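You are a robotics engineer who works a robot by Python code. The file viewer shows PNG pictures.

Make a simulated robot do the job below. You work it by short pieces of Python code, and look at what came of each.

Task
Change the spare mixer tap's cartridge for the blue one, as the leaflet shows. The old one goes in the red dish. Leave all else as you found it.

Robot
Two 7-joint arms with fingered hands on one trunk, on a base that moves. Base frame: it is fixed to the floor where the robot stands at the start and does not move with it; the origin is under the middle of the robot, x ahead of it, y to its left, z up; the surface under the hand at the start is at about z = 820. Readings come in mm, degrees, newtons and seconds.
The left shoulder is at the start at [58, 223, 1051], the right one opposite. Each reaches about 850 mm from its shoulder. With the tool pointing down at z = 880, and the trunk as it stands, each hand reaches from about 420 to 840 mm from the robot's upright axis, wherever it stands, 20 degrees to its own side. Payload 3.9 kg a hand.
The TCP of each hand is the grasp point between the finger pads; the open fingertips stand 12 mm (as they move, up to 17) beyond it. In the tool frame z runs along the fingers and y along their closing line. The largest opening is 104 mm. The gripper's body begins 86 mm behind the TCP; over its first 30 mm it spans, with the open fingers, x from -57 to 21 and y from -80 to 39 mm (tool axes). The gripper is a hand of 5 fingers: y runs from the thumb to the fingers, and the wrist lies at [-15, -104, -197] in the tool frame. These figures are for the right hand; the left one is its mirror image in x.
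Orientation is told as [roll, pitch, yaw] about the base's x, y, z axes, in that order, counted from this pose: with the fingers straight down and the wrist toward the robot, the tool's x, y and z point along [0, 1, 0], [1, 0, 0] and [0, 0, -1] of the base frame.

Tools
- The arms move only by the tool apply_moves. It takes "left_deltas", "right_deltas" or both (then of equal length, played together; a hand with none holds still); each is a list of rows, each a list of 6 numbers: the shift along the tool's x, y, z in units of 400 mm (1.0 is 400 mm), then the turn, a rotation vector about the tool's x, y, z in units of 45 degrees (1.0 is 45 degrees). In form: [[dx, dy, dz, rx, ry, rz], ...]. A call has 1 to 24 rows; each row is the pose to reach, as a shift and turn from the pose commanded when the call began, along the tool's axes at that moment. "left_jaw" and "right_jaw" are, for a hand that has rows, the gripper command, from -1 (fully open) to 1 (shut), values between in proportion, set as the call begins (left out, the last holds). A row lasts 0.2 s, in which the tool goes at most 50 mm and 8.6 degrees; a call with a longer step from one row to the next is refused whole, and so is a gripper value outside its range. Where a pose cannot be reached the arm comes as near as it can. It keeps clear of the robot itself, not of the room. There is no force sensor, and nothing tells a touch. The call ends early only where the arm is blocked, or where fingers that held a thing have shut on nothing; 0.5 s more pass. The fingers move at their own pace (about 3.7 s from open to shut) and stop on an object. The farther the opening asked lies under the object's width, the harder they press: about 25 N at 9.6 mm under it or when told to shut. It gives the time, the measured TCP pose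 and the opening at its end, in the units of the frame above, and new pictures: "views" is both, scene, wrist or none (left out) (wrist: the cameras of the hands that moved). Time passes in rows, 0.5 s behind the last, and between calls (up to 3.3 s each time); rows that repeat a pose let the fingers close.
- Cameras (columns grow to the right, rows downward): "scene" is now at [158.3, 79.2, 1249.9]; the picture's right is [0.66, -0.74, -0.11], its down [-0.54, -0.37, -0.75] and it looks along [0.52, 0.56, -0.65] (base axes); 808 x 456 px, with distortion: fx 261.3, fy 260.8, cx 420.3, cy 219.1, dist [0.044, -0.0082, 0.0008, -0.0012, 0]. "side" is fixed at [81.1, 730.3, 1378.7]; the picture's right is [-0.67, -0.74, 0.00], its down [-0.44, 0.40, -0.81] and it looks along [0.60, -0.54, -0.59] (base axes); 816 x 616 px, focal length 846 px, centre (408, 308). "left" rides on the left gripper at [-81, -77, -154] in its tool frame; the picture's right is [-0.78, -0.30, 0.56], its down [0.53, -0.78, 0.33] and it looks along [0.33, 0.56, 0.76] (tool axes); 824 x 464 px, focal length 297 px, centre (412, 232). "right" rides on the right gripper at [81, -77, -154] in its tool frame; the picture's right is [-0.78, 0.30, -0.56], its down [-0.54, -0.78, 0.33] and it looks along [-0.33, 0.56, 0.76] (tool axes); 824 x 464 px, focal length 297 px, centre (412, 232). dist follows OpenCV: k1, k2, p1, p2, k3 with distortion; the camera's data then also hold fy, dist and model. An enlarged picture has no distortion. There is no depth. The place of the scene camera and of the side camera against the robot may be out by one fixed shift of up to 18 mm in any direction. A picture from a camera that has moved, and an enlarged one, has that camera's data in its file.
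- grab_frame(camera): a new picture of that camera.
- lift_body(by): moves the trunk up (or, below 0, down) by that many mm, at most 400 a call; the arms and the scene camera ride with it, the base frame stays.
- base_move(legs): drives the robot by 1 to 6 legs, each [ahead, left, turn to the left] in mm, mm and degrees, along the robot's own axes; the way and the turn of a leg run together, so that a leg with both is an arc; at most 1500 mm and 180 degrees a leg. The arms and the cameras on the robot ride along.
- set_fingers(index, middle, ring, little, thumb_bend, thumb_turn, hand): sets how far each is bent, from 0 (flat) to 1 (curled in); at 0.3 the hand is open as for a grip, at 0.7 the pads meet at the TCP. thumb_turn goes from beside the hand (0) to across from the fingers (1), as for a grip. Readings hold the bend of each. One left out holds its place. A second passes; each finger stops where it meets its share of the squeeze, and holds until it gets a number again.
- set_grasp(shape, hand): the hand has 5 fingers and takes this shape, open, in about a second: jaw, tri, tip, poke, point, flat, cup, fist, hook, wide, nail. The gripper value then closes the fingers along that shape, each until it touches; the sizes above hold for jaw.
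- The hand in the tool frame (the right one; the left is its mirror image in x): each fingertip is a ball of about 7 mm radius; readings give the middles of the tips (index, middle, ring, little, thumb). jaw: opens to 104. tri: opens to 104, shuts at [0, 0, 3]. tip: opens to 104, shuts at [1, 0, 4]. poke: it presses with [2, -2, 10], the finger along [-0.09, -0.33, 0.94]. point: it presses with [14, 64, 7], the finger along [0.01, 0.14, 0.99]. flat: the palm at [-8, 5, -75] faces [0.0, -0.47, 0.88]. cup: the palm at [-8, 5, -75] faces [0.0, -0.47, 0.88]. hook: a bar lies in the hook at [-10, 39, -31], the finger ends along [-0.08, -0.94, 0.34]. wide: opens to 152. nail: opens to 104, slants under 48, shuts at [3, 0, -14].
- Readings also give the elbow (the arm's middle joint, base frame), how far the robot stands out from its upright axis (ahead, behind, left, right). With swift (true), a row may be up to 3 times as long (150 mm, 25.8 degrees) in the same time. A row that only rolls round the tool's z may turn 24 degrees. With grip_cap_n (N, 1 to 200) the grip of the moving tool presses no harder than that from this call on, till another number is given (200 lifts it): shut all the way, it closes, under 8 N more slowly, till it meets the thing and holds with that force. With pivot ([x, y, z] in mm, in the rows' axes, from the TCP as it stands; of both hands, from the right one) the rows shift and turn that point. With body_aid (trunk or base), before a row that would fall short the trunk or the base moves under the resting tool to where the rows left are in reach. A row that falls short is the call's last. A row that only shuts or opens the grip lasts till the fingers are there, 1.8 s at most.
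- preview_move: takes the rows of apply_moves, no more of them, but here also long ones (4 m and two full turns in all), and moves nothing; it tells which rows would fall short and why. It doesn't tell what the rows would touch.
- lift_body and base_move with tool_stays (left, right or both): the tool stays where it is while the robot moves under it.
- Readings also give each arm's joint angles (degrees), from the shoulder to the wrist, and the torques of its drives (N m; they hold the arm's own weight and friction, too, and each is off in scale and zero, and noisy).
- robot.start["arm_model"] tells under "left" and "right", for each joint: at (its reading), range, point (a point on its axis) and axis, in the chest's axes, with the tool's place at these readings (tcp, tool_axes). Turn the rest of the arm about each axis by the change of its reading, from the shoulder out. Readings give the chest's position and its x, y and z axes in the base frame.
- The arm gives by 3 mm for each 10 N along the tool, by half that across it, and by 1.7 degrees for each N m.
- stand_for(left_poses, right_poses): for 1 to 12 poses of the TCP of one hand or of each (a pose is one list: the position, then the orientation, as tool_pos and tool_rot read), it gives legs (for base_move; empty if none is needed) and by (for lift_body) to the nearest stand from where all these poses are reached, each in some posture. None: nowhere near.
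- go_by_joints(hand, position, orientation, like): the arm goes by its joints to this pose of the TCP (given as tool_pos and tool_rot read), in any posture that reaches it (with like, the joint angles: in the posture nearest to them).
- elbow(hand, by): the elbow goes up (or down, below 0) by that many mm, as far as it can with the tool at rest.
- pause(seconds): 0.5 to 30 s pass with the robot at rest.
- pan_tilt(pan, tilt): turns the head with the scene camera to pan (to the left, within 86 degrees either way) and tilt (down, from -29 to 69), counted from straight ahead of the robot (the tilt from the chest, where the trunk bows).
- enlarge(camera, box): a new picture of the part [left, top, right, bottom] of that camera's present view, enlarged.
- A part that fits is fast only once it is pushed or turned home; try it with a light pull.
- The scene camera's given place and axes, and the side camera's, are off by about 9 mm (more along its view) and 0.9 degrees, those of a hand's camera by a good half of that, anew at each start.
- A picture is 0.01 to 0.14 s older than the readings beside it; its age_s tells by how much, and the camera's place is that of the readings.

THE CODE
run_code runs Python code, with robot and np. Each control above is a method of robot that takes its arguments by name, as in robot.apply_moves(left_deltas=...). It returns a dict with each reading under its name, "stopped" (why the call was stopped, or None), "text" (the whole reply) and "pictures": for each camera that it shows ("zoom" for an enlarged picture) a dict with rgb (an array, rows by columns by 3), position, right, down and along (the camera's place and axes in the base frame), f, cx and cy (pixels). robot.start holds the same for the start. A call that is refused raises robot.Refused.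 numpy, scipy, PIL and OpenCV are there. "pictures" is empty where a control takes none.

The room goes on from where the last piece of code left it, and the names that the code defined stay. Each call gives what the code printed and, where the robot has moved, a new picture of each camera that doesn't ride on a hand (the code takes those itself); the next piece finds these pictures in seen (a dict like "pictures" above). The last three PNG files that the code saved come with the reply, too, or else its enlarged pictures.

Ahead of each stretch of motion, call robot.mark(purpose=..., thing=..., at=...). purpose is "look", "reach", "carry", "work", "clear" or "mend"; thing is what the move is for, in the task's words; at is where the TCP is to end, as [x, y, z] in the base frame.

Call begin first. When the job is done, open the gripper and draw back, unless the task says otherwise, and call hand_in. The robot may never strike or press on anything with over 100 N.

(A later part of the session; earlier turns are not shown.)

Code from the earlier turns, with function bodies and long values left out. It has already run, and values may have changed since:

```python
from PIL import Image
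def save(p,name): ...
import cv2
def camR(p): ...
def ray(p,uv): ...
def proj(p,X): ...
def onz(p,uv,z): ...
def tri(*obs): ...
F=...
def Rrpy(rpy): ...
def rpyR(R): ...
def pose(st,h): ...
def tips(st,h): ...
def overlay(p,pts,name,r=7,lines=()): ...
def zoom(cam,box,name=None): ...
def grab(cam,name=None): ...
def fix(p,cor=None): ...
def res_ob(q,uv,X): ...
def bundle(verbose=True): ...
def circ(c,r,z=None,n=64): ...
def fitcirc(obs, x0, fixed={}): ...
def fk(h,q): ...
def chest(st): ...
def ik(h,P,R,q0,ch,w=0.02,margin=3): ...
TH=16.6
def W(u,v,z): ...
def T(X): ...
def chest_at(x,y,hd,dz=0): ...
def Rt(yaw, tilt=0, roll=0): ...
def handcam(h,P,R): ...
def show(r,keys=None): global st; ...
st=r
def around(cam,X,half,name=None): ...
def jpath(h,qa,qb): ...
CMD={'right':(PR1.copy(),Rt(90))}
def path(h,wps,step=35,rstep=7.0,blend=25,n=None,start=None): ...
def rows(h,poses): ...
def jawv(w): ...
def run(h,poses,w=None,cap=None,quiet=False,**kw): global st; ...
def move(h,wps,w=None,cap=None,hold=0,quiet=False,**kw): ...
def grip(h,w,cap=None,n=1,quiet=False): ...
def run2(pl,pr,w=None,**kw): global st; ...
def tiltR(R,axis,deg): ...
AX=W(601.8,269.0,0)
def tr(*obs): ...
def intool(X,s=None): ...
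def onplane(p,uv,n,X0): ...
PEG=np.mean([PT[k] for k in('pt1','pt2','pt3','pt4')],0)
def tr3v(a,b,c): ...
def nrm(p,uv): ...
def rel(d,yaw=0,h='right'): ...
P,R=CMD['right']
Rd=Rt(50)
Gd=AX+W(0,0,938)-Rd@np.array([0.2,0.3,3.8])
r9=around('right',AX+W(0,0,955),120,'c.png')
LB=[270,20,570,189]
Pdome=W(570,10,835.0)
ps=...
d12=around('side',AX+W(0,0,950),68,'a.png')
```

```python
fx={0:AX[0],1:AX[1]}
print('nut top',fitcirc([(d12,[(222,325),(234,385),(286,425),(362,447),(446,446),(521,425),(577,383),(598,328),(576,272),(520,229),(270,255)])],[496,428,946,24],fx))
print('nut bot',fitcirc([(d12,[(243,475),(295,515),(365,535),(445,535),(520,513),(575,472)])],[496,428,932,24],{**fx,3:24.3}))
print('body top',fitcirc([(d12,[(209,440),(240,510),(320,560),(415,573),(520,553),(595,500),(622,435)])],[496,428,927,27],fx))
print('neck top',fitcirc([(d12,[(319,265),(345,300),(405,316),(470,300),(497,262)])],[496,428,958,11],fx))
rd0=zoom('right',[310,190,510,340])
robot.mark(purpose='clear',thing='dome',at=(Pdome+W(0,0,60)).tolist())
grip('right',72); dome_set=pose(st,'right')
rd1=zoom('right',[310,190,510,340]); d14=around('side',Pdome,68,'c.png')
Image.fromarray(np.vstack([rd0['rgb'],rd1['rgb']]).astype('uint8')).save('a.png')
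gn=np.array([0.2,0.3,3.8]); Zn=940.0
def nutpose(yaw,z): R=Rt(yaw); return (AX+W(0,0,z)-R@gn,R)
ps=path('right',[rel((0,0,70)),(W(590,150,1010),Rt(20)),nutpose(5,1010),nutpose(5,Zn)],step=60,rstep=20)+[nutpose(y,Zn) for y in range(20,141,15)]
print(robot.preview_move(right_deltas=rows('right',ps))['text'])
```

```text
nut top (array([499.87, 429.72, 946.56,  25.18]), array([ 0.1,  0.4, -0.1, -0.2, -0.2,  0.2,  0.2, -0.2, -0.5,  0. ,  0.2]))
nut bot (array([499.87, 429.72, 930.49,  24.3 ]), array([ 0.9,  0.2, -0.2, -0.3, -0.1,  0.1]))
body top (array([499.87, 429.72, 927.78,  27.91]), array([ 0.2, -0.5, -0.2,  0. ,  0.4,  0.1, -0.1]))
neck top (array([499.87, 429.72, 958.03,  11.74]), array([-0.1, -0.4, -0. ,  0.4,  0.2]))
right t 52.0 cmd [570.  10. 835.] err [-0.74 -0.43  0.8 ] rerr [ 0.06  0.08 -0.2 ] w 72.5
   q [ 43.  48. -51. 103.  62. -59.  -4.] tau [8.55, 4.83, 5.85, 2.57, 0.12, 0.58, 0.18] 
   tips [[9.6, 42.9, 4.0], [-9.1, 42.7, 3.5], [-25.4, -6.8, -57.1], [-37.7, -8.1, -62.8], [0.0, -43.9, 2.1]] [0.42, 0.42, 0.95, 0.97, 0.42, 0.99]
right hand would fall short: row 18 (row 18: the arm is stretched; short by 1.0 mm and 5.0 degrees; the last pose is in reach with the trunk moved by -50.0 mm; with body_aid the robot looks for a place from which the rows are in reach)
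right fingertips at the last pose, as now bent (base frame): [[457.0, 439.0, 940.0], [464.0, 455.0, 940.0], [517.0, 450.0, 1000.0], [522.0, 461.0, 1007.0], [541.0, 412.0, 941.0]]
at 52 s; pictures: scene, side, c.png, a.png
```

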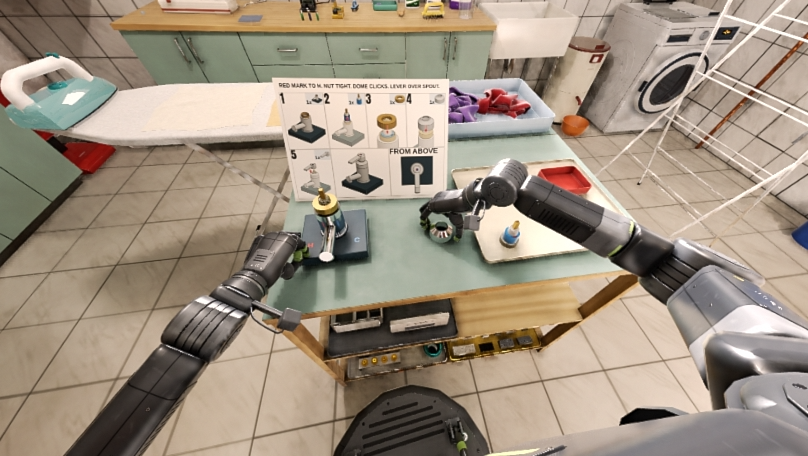

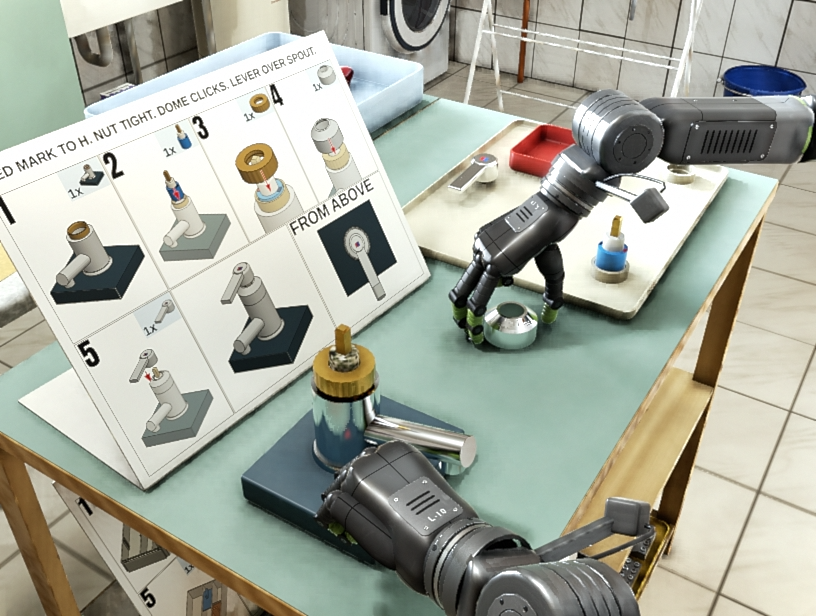

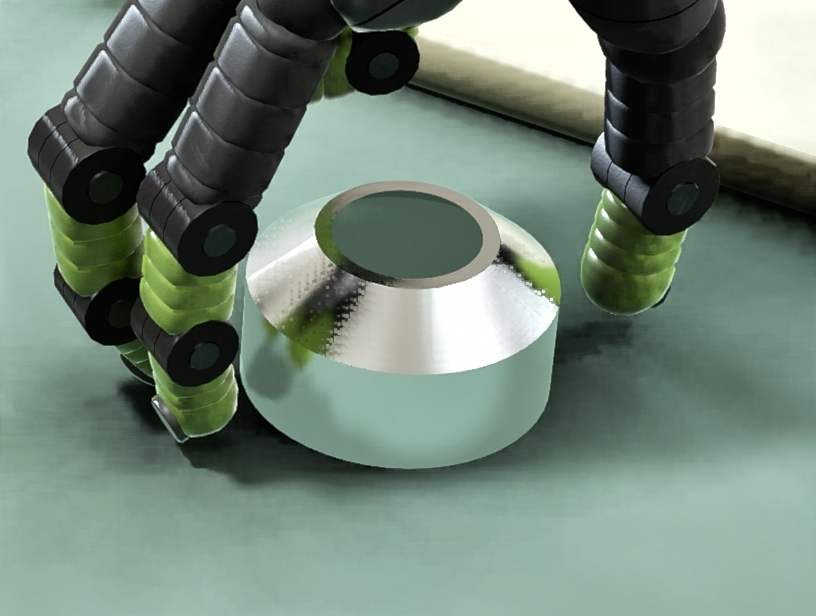

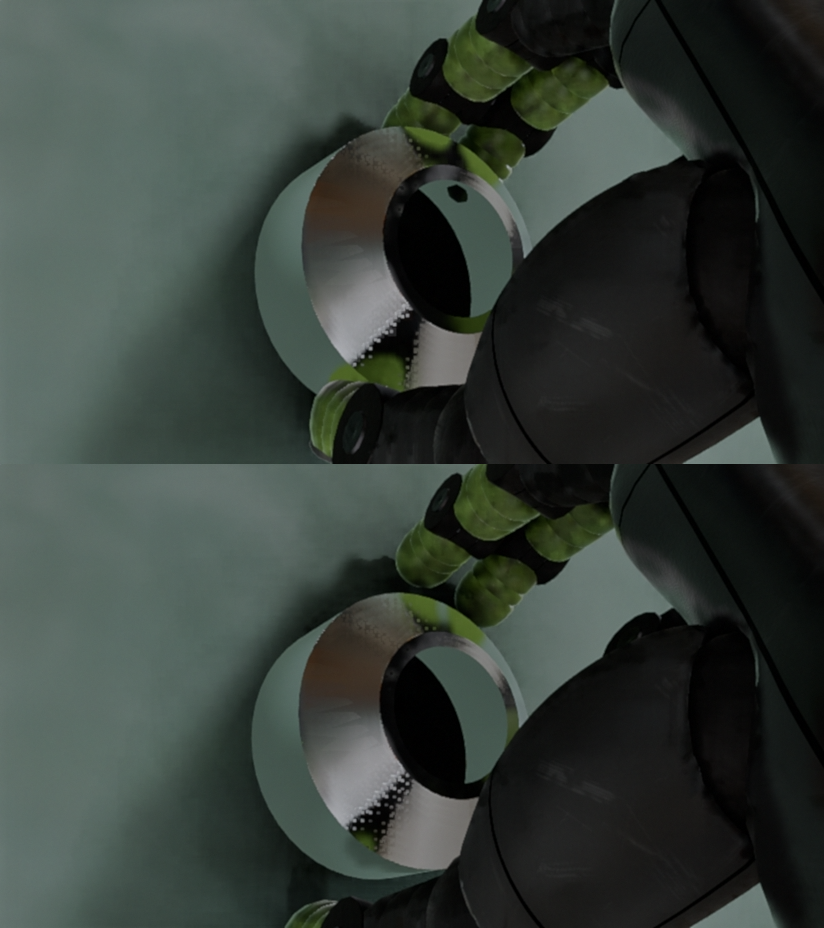

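```python
Zn=939.0
robot.mark(purpose='reach',thing='nut',at=nutpose(5,Zn)[0].tolist())
move('right',[rel((0,0,70)),(W(590,170,1012),Rt(15)),nutpose(5,1005),nutpose(5,Zn)],w=72,step=35,blend=35)
grip('right',0,cap=200)
DB=[277,310,413,413]
n0=zoom('side',DB,'a.png')
robot.mark(purpose='work',thing='nut',at=nutpose(125,Zn)[0].tolist())
run('right',[nutpose(y,Zn+(y-5)/150) for y in (8,13,20,27,35,43,50)])
n1=zoom('side',DB,'b.png'); l9=zoom('left',LB,'c.png')
```

```text
right t 56.0 cmd [601.52 268.77 942.8 ] err [-0.16 -1.02  0.3 ] rerr [ 0.09  0.11 -0.  ] w 72.5
   q [ 71.   2. -71.  85.  32. -93.  68.] tau [11.4, -2.86, 5.55, 1.84, -0.93, 0.19, 0.2] 
   tips [[9.6, 42.9, 4.0], [-9.1, 42.7, 3.5], [-25.4, -6.8, -57.1], [-36.4, -8.4, -62.2], [0.0, -43.9, 2.1]] [0.42, 0.42, 0.95, 0.97, 0.42, 0.99]
right t 58.3 cmd [601.52 268.77 942.8 ] err [ 0.04 -1.39  0.2 ] rerr [ 0.08  0.21 -0.1 ] w 37.9
   q [ 71.   2. -71.  85.  32. -93.  68.] tau [12.04, -4.33, 5.62, 2.76, -0.63, 0.39, 0.23] 
   tips [[9.4, 28.1, 4.2], [-7.8, 26.6, 3.7], [-24.8, -7.1, -62.8], [-35.5, -6.5, -67.6], [-0.1, -29.0, 3.2]] [0.54, 0.55, 1.0, 1.0, 0.55, 1.0]
right t 60.1 cmd [601.76 268.64 943.1 ] err [ 1.06 -0.17  0.3 ] rerr [ 0.01 -0.14 -0.2 ] w 37.3
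   q [ 72.  11. -68.  84.  55. -69.  21.] tau [12.1, -3.74, 6.07, 2.8, 0.77, 0.55, 0.23] 
   tips [[9.4, 28.1, 4.2], [-9.4, 25.8, 3.7], [-26.0, -5.3, -65.7], [-37.7, -4.9, -71.3], [-0.1, -29.0, 3.2]] [0.54, 0.55, 1.0, 1.0, 0.55, 1.0]
at 60 s; pictures: scene, side, a.png, b.png, c.png
```

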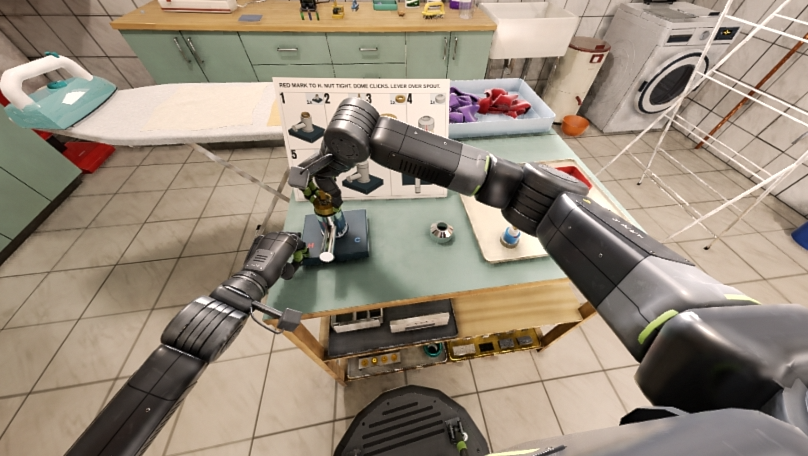

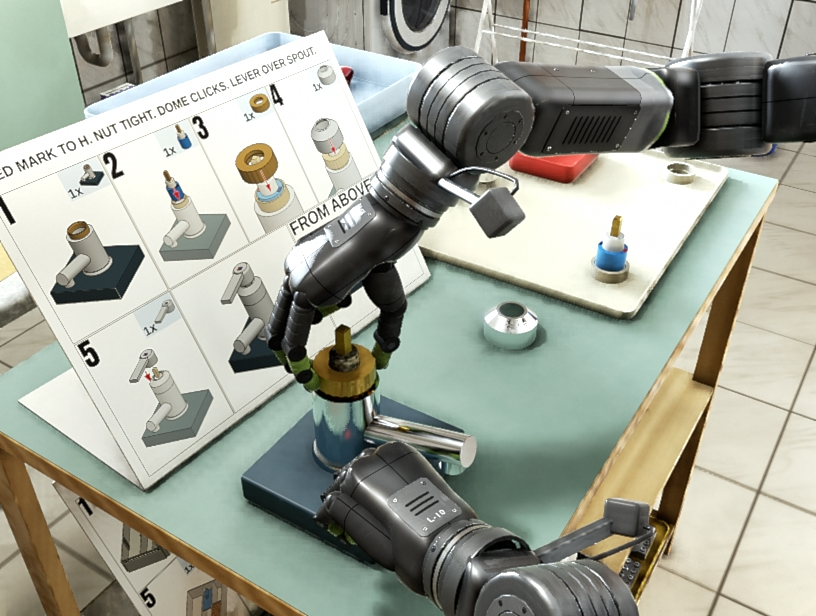

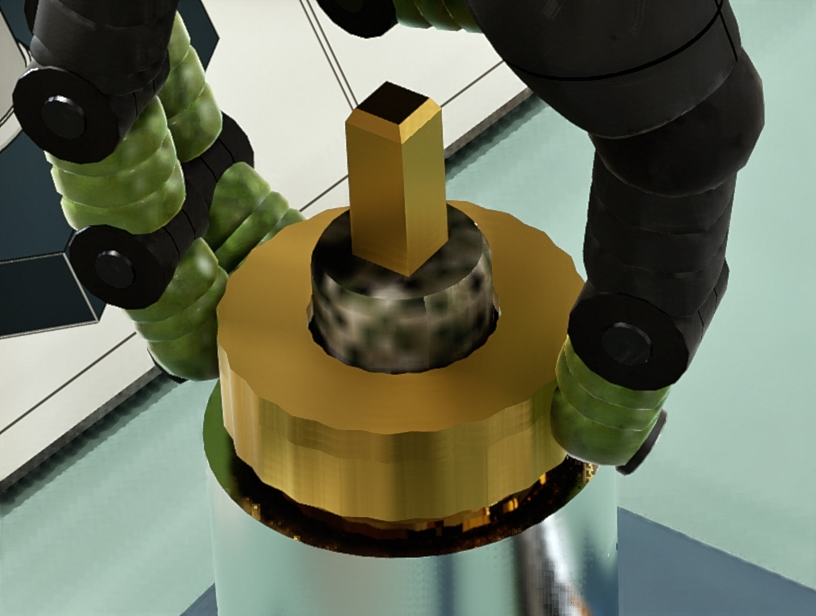

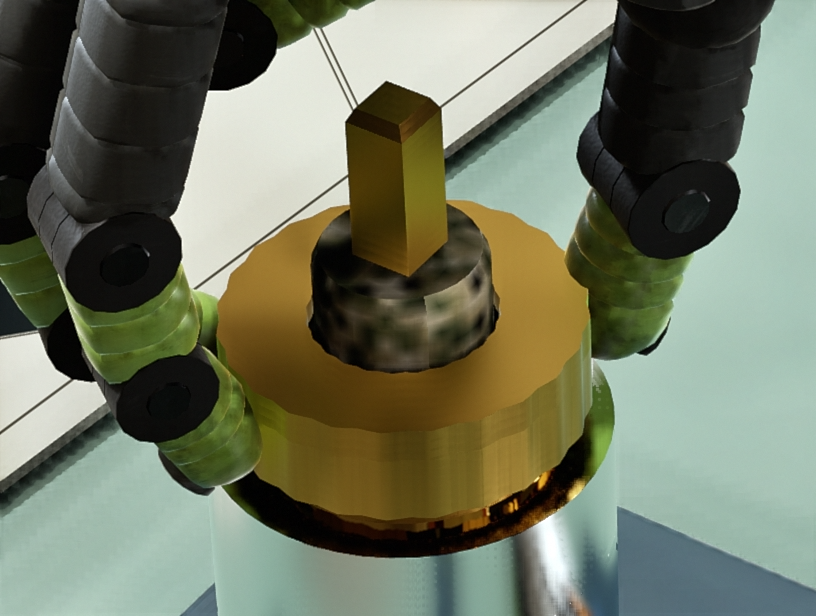

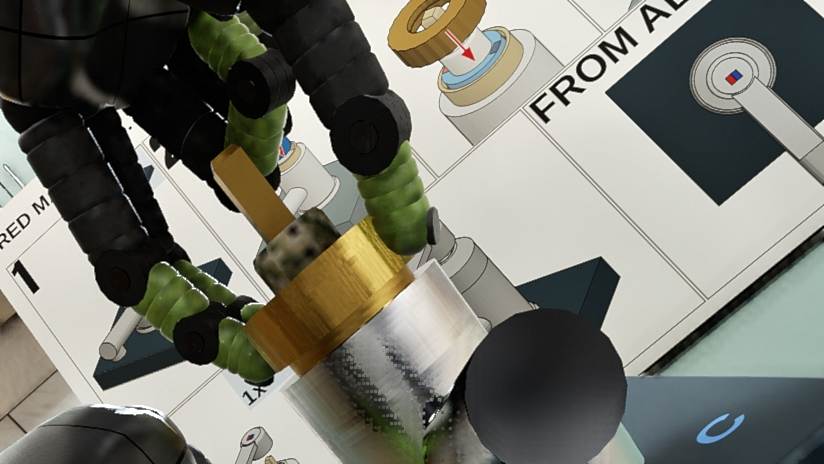

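```python
def unwrap(p,z=946.56,r0=22,r1=28,a0=60,a1=240,c=None):
    c=AX if c is None else c
    a=np.radians(np.linspace(a0,a1,900)+TH); r=np.linspace(r0,r1,150); A,Rr=np.meshgrid(a,r)
    X=np.stack([c[0]+Rr*np.cos(A),c[1]+Rr*np.sin(A),np.full(A.shape,z)],-1).reshape(-1,3)
    uv=proj(fix(p),X).reshape(150,900,2).astype('float32')
    return cv2.remap(np.asarray(p['rgb']).astype('uint8'),uv[...,0],uv[...,1],cv2.INTER_CUBIC)
Image.fromarray(np.vstack([unwrap(p) for p in (d12,n0,n1)]+[unwrap(p,r0=10,r1=15) for p in (d12,n0,n1)])).save('a.png')
```

```text
at 60 s; pictures: a.png
```

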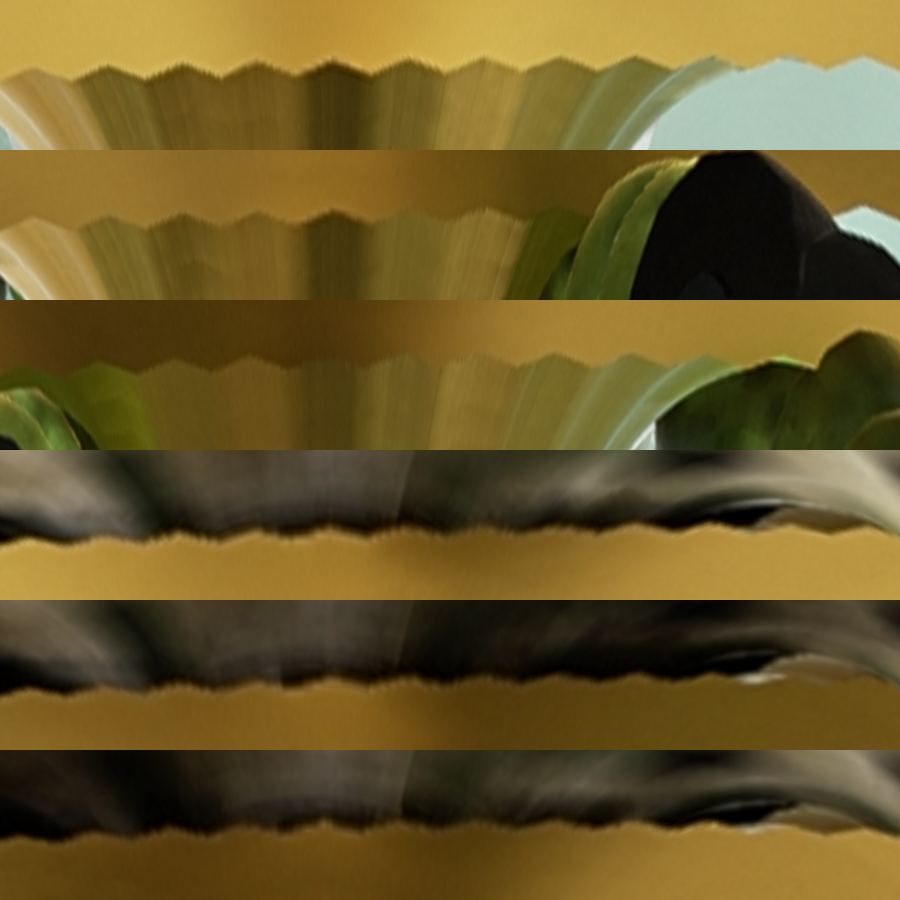

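```python
def turn(y0,y1,z0,z1,step=11.0,ease=True):
    n=int(np.ceil(abs(y1-y0)/step+1)); w=np.ones(n); w[0]=w[-1]=.5; s=np.cumsum(w)/w.sum()
    return [nutpose(y0+(y1-y0)*t,z0+(z1-z0)*t) for t in s]
run('right',turn(50,122,Zn+.3,Zn+1.5,step=8.3))
n2=zoom('side',DB,'b.png'); l10=zoom('left',LB,'c.png')
Image.fromarray(np.vstack([unwrap(p,r0=20,r1=26) for p in (n0,n1,n2)])).save('a.png')
```

```text
right t 62.4 cmd [602.13 268.85 944.3 ] err [ 1.2   1.66 -1.4 ] rerr [ 0.11 -0.17  0.1 ] w 37.1
   q [ 80.  -5. -65.  38.  99. -88. -79.] tau [14.38, -0.68, 3.89, 2.11, 1.21, -0.49, 0.25] 
   tips [[9.4, 28.1, 4.2], [-8.6, 26.8, 4.1], [-24.8, -4.3, -65.8], [-37.7, -4.9, -71.3], [-1.7, -28.9, 3.0]] [0.54, 0.55, 1.0, 1.0, 0.57, 1.0]
at 62 s; pictures: scene, side, b.png, c.png, a.png
```

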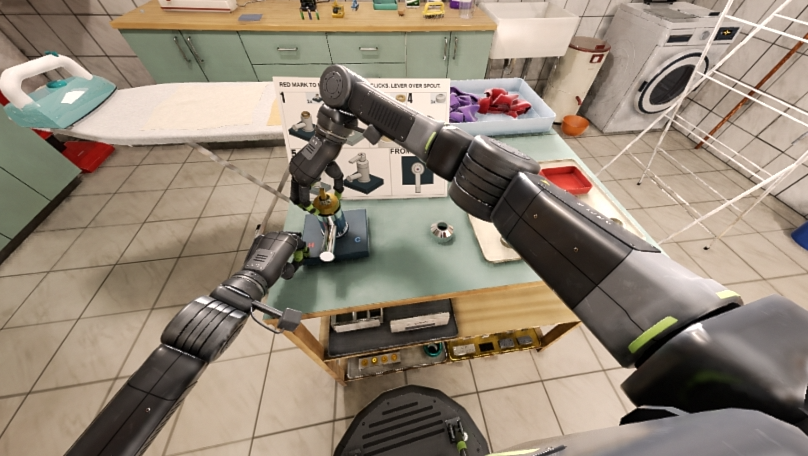

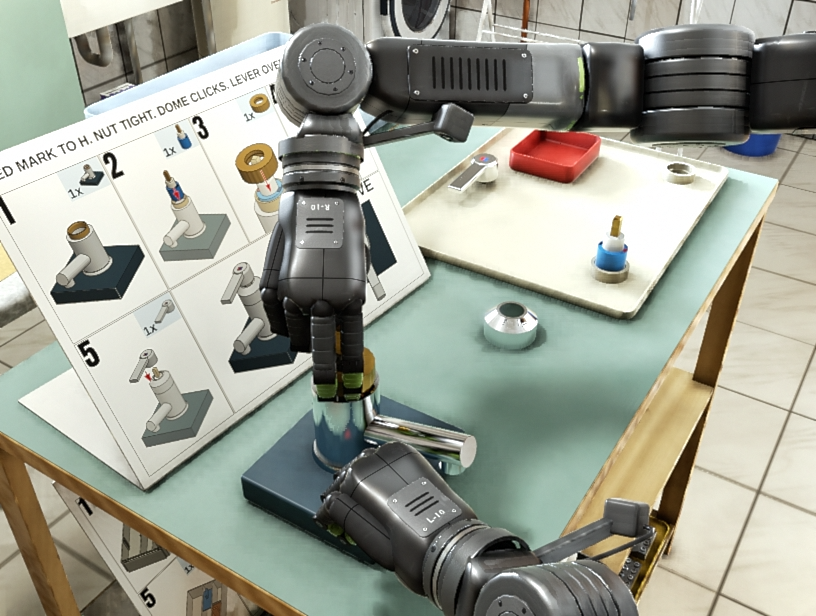

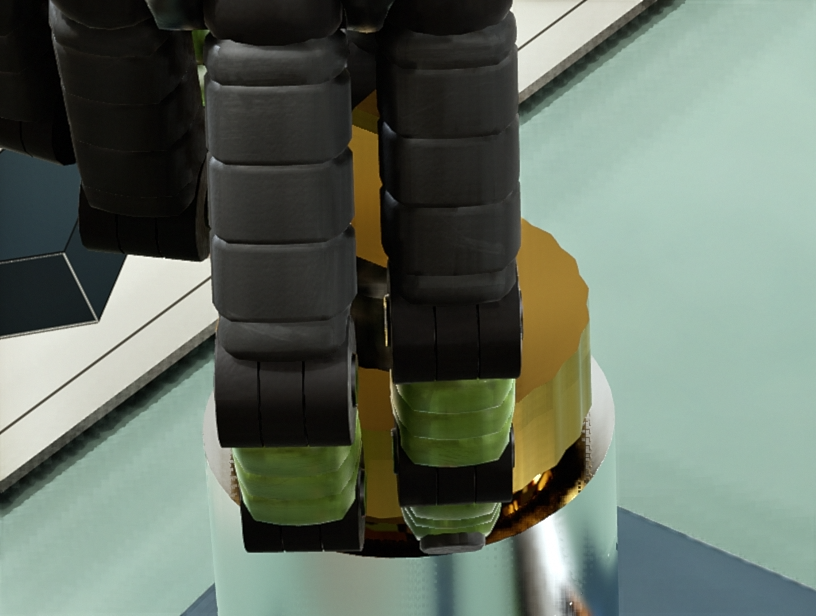

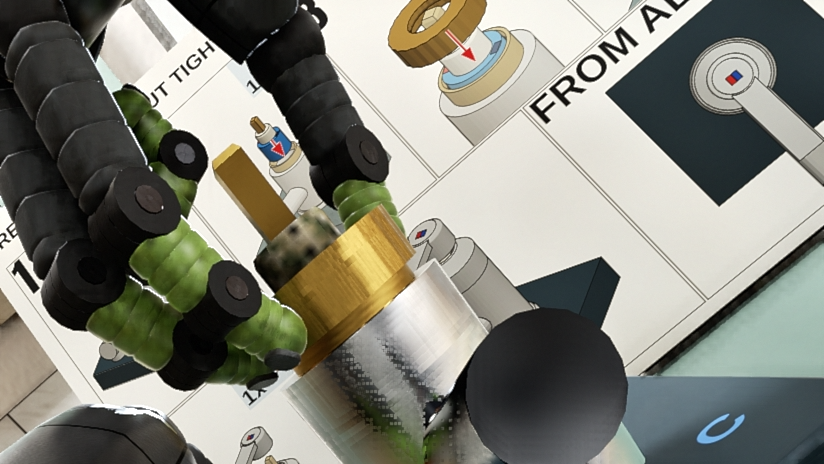

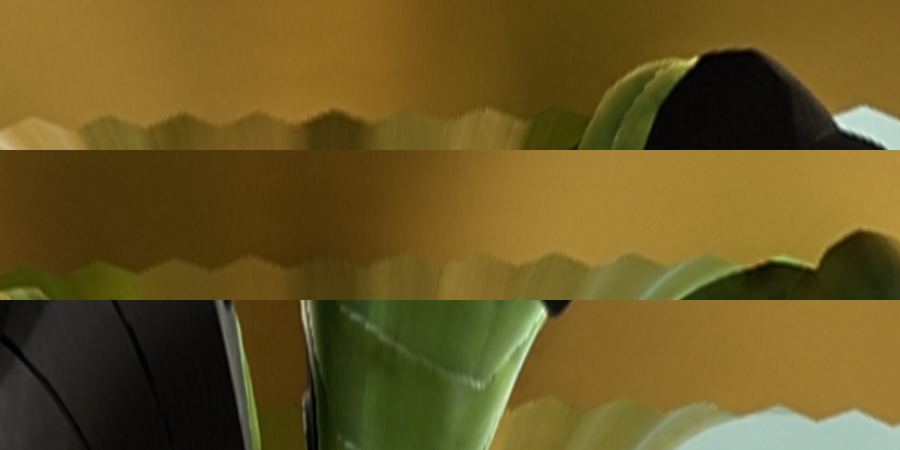

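```python
def rollto(dy,step=16):
    n=int(np.ceil(abs(dy)/step+1)); w=np.ones(n); w[0]=w[-1]=.5; s=np.cumsum(w)/w.sum()
    return [rel((0,0,0),dy*t) for t in s]
def nutz(p,a0=100,a1=150):
    # height of the nut's top rim from the side camera, and flute phase
    im=unwrap(p,r0=12,r1=28,a0=a0,a1=a1); return im
run('right',[CMD['right']]+rollto(-117),w=60,quiet=True)
n3=zoom('side',DB)
run('right',[CMD['right']]+turn(5,122,Zn+1.5,Zn+3.8,step=8.3),w=0)
l11=zoom('left',LB,'c.png')
Image.fromarray(np.vstack([unwrap(p,r0=20,r1=26) for p in (n0,n1,n3)])).save('a.png')
```

```text
right t 66.3 cmd [602.13 268.85 944.3 ] err [-0.98  0.64 -0.1 ] rerr [ 0.01 -0.1  -0.1 ] w 60.6
right t 71.1 cmd [602.13 268.85 946.6 ] err [-1.48  0.37 -1.9 ] rerr [0.29 0.3  0.1 ] w 37.0
   q [ 82.  -4. -73.  38. 107. -86. -79.] tau [15.4, -0.75, 4.69, 0.66, 0.77, 0.18, 0.09] 
   tips [[9.9, 26.9, 4.1], [-9.7, 27.1, 4.8], [-26.0, -3.8, -66.0], [-37.1, -4.3, -70.1], [-1.4, -29.1, 3.0]] [0.54, 0.55, 1.0, 1.0, 0.55, 1.0]
at 71 s; pictures: scene, side, c.png, a.png
```

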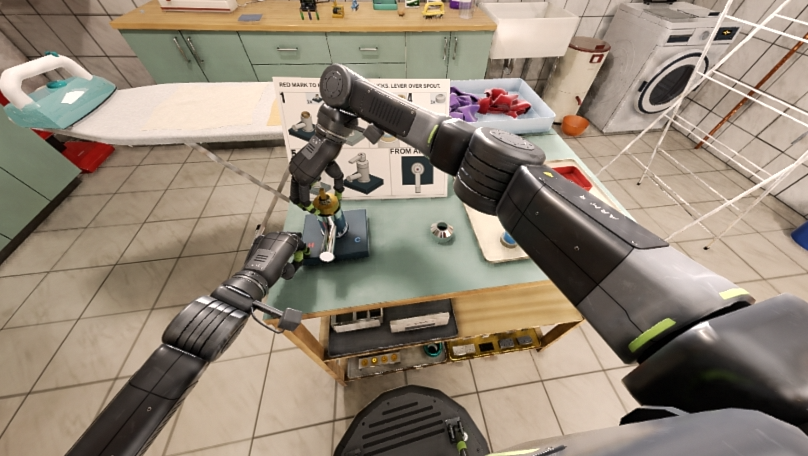

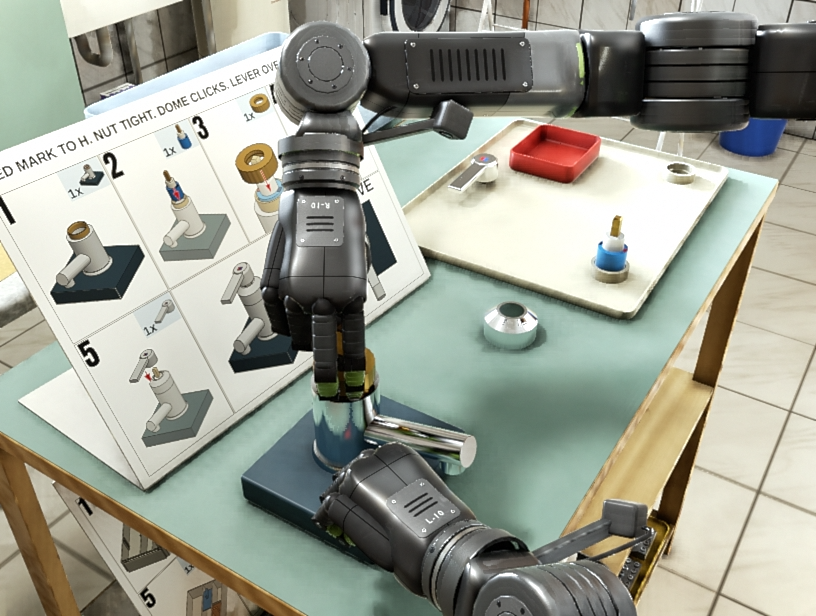

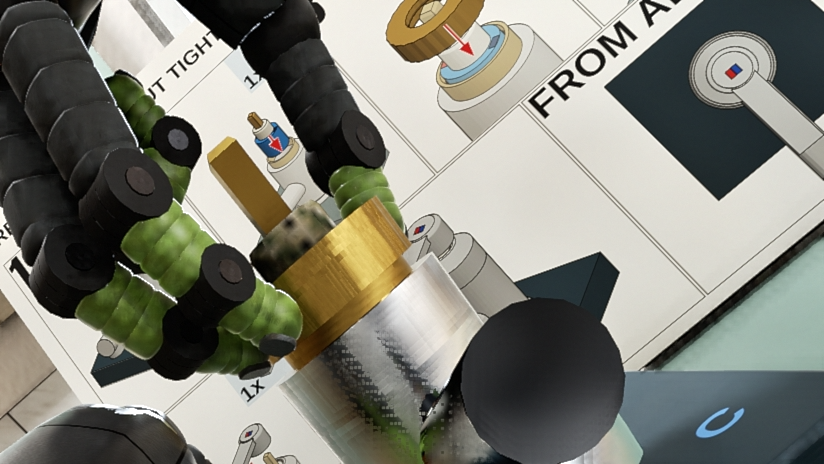

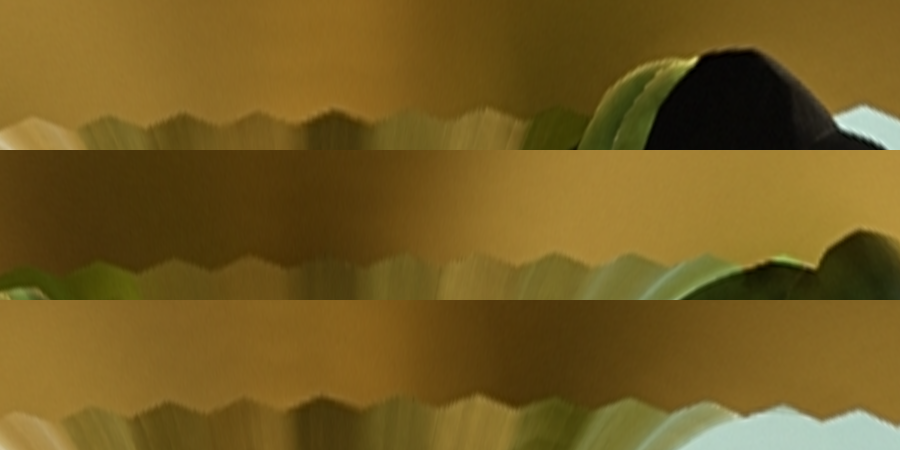

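```python
def back(y0,y1,z):
    P,R=CMD['right']; P1=np.array([P[0],P[1],z+3.8]); n=int(np.ceil(abs(y1-y0)/16+1)); w=np.ones(n); w[0]=w[-1]=.5; s=np.cumsum(w)/w.sum()
    return [CMD['right']]+[(P1,Rt(y0+(y1-y0)*t)) for t in s]
run('right',back(122,5,Zn+.8),w=60,quiet=True)
n4=zoom('side',DB)
run('right',[CMD['right']]+turn(5,122,Zn+.8,Zn+4.0,step=8.3),w=0)
l12=zoom('left',LB,'c.png'); n5=zoom('side',DB,'b.png')
Image.fromarray(np.vstack([unwrap(p,r0=20,r1=26) for p in (n0,n3,n4,n5)])).save('a.png')
```

```text
right t 74.4 cmd [602.13 268.85 943.6 ] err [-0.36 -1.11  0.5 ] rerr [ 0.12 -0.19 -0.5 ] w 60.5
right t 79.2 cmd [602.13 268.85 946.8 ] err [-0.97  1.05 -1.5 ] rerr [0.03 0.14 0.2 ] w 37.1
   q [ 84.  -4. -77.  38. 111. -84. -80.] tau [16.01, -0.06, 5.03, 0.35, 0.95, 0.12, 0.11] 
   tips [[8.9, 26.9, 4.1], [-7.9, 26.9, 4.1], [-25.2, -4.6, -66.4], [-36.9, -5.6, -69.7], [-0.2, -29.2, 3.4]] [0.55, 0.54, 1.0, 1.0, 0.55, 1.0]
at 79 s; pictures: scene, side, c.png, b.png, a.png
```

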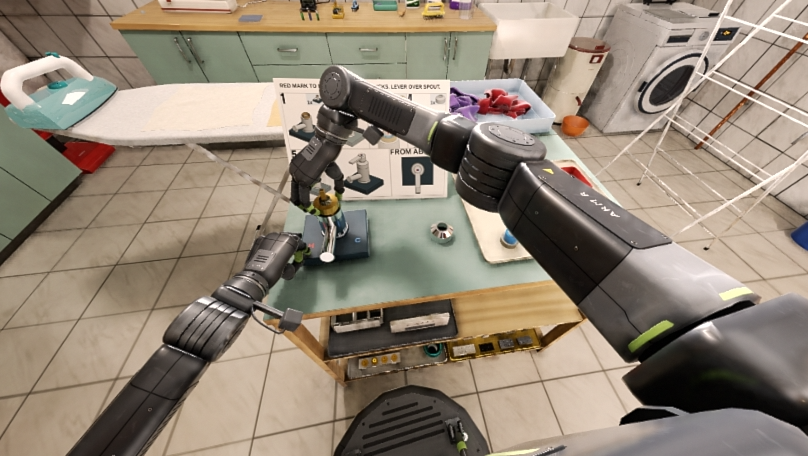

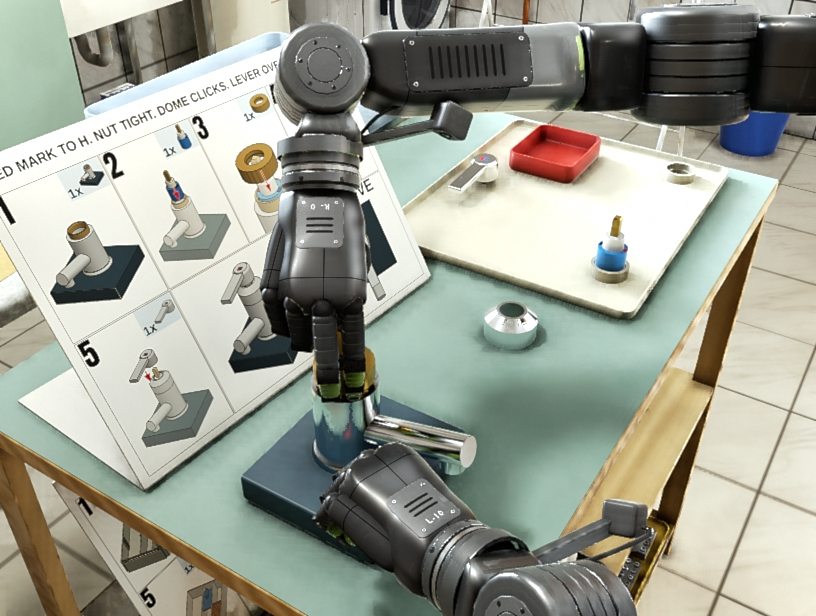

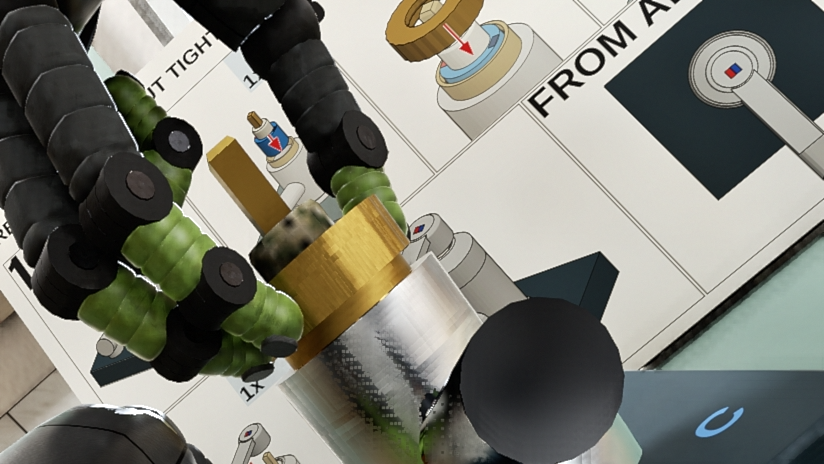

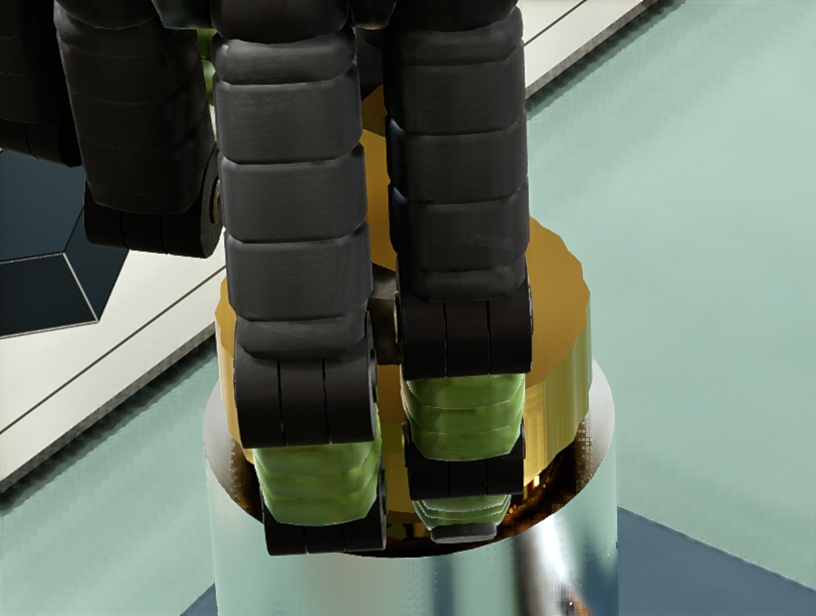

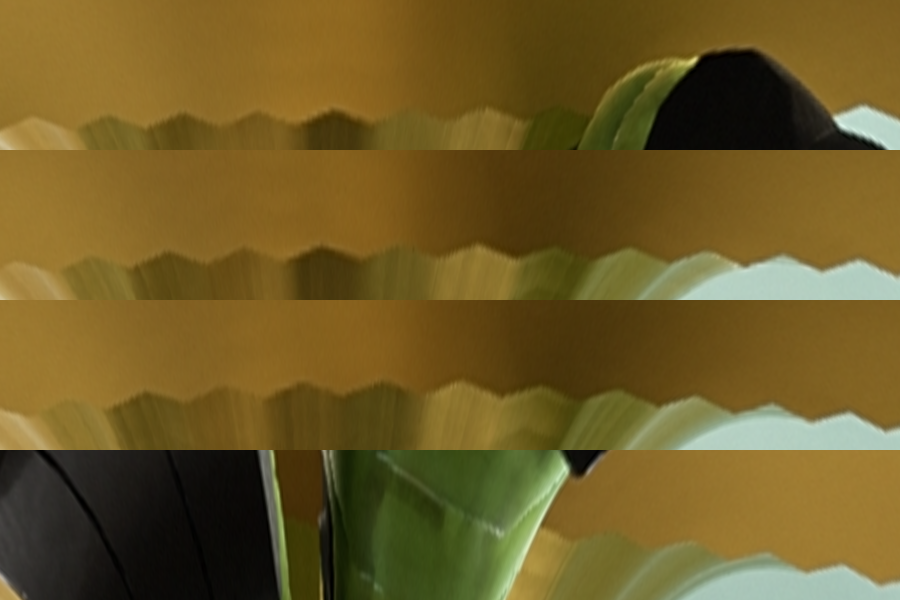

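```python
run('right',back(122,5,Zn+1.3),w=60,quiet=True)
n5=zoom('side',DB)
run('right',[CMD['right']]+turn(5,122,Zn+1.3,Zn+4.8,step=8.3),w=0)
l13=zoom('left',LB,'c.png'); n6=zoom('side',DB,'b.png')
Image.fromarray(np.vstack([unwrap(p,r0=20,r1=26) for p in (n0,n4,n5,n6)])).save('a.png'); show(st,['left'])
```

```text
right t 82.5 cmd [602.13 268.85 944.1 ] err [-0.46  1.    1.3 ] rerr [ 0.42 -0.17 -0.3 ] w 60.9
right t 87.3 cmd [602.13 268.85 947.6 ] err [-0.31 -0.6  -2.9 ] rerr [0.18 0.47 0.  ] w 36.5
   q [ 85.  -3. -81.  38. 115. -83. -80.] tau [16.49, -0.87, 5.63, 0.09, 1.34, 0.29, 0.12] 
   tips [[8.3, 27.4, 3.4], [-9.4, 27.3, 3.9], [-24.9, -4.2, -66.0], [-36.6, -5.6, -70.6], [1.0, -29.0, 3.4]] [0.54, 0.55, 1.0, 1.0, 0.55, 1.0]
t 87.3 stopped None
left T [542.09 329.36 857.3 ] rot [-0.2, -35.3, -3.2] w 0.0 q [  4.  37. -26. 121.   8. -33.  28.] tau [5.24, 4.11, 2.52, 4.75, -0.16, 0.42, 0.0]
   tips [[-1.4, 3.2, 4.0], [9.0, -4.3, -47.3], [25.2, -6.5, -55.6], [36.9, -8.7, -61.6], [-6.4, -2.9, -41.0]] bend [0.69, 0.93, 0.95, 0.96, 1.0, 1.0]
at 87 s; pictures: scene, side, c.png, b.png, a.png
```

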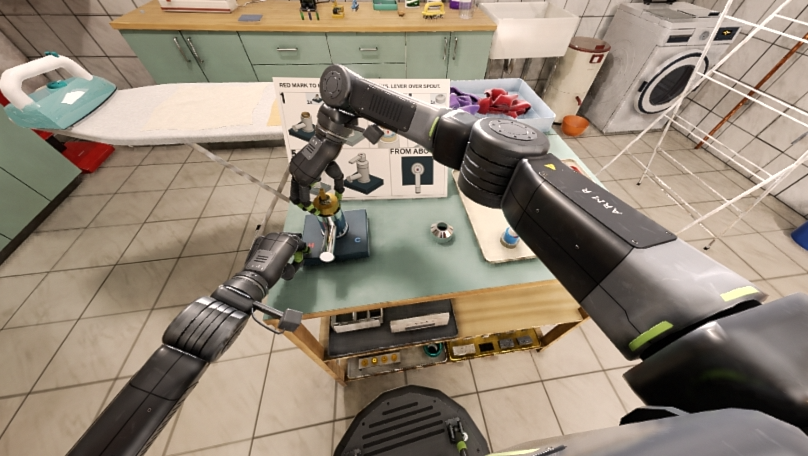

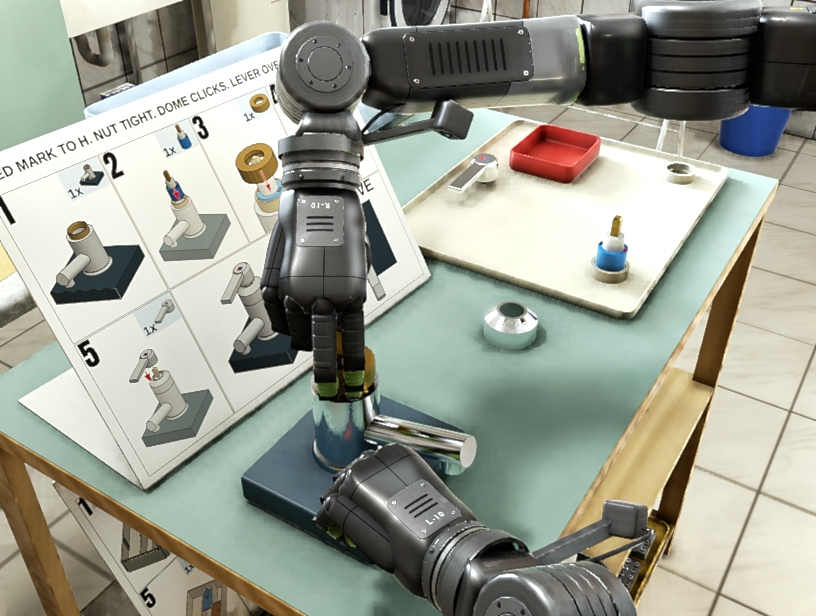

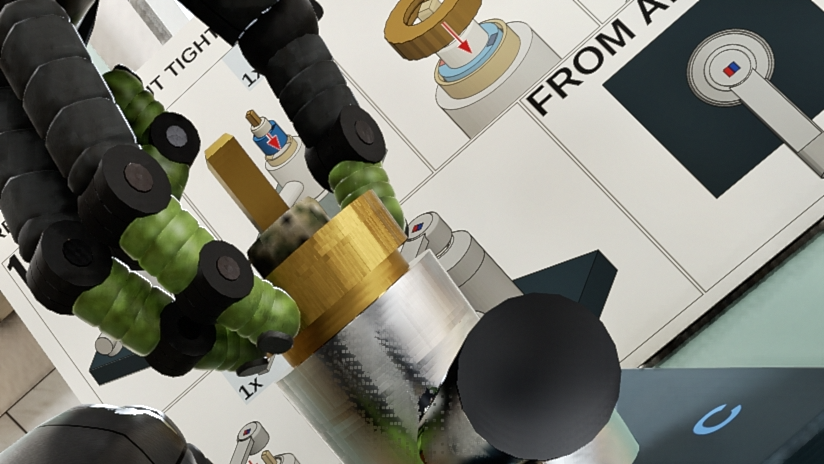

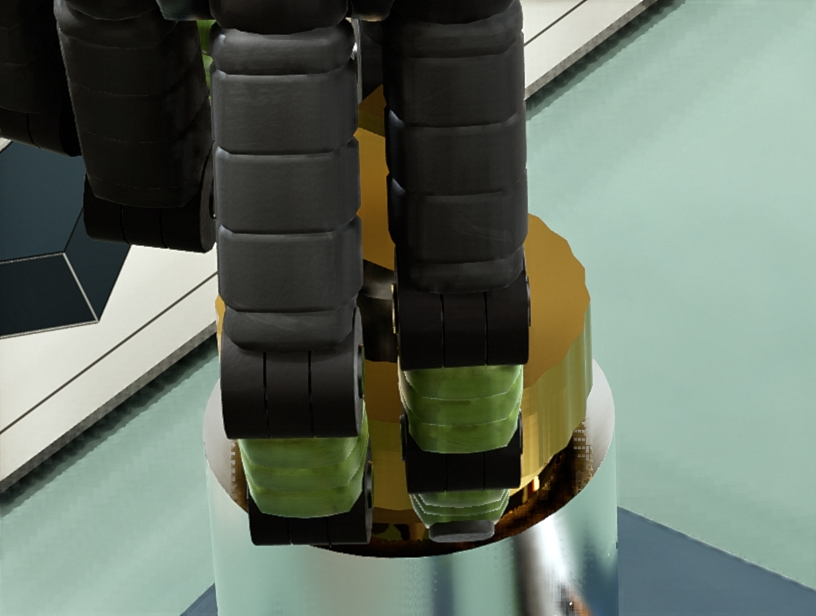

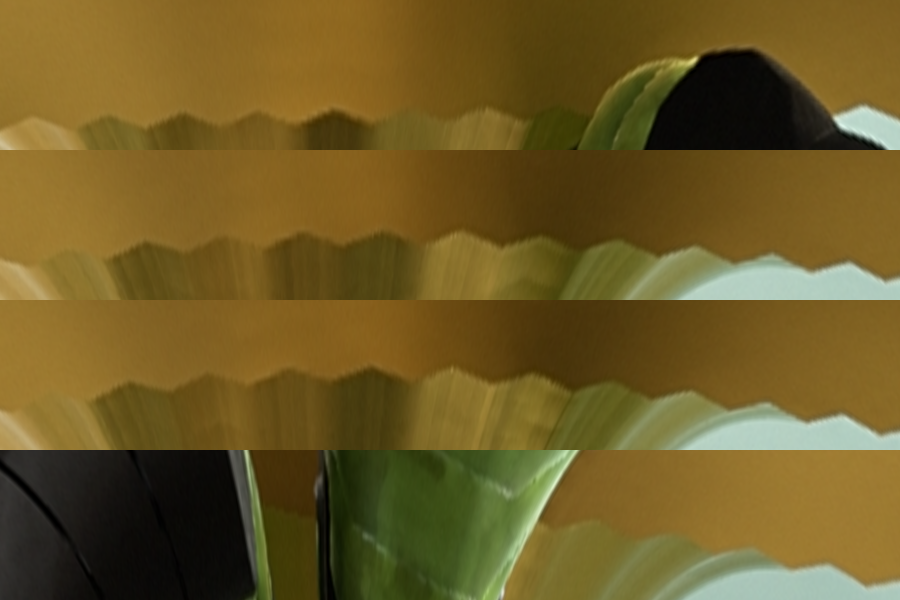

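```python
run('right',back(122,5,Zn+1.6),w=60,quiet=True)
n6=zoom('side',DB)
run('right',[CMD['right']]+turn(5,122,Zn+1.6,Zn+5.3,step=8.3),w=0)
l14=zoom('left',LB,'c.png'); n7=zoom('side',DB,'b.png')
Image.fromarray(np.vstack([unwrap(p,r0=20,r1=26) for p in (n0,n5,n6,n7)])).save('a.png')
```

```text
right t 90.7 cmd [602.13 268.85 944.4 ] err [ 0.63 -0.26  0.  ] rerr [ 0.01 -0.1  -0.  ] w 62.4
right t 95.8 cmd [602.13 268.85 948.1 ] err [-0.44  0.37 -3.6 ] rerr [0.22 0.02 0.3 ] w 37.0
   q [ 85.  -3. -81.  39. 115. -83. -80.] tau [16.82, 0.57, 5.85, 0.37, 1.43, -0.23, 0.22] 
   tips [[10.0, 27.3, 3.7], [-8.8, 27.7, 3.8], [-24.7, -4.8, -65.0], [-36.7, -4.9, -69.8], [0.3, -28.9, 3.3]] [0.55, 0.55, 1.0, 1.0, 0.55, 1.0]
at 96 s; pictures: scene, side, c.png, b.png, a.png
```

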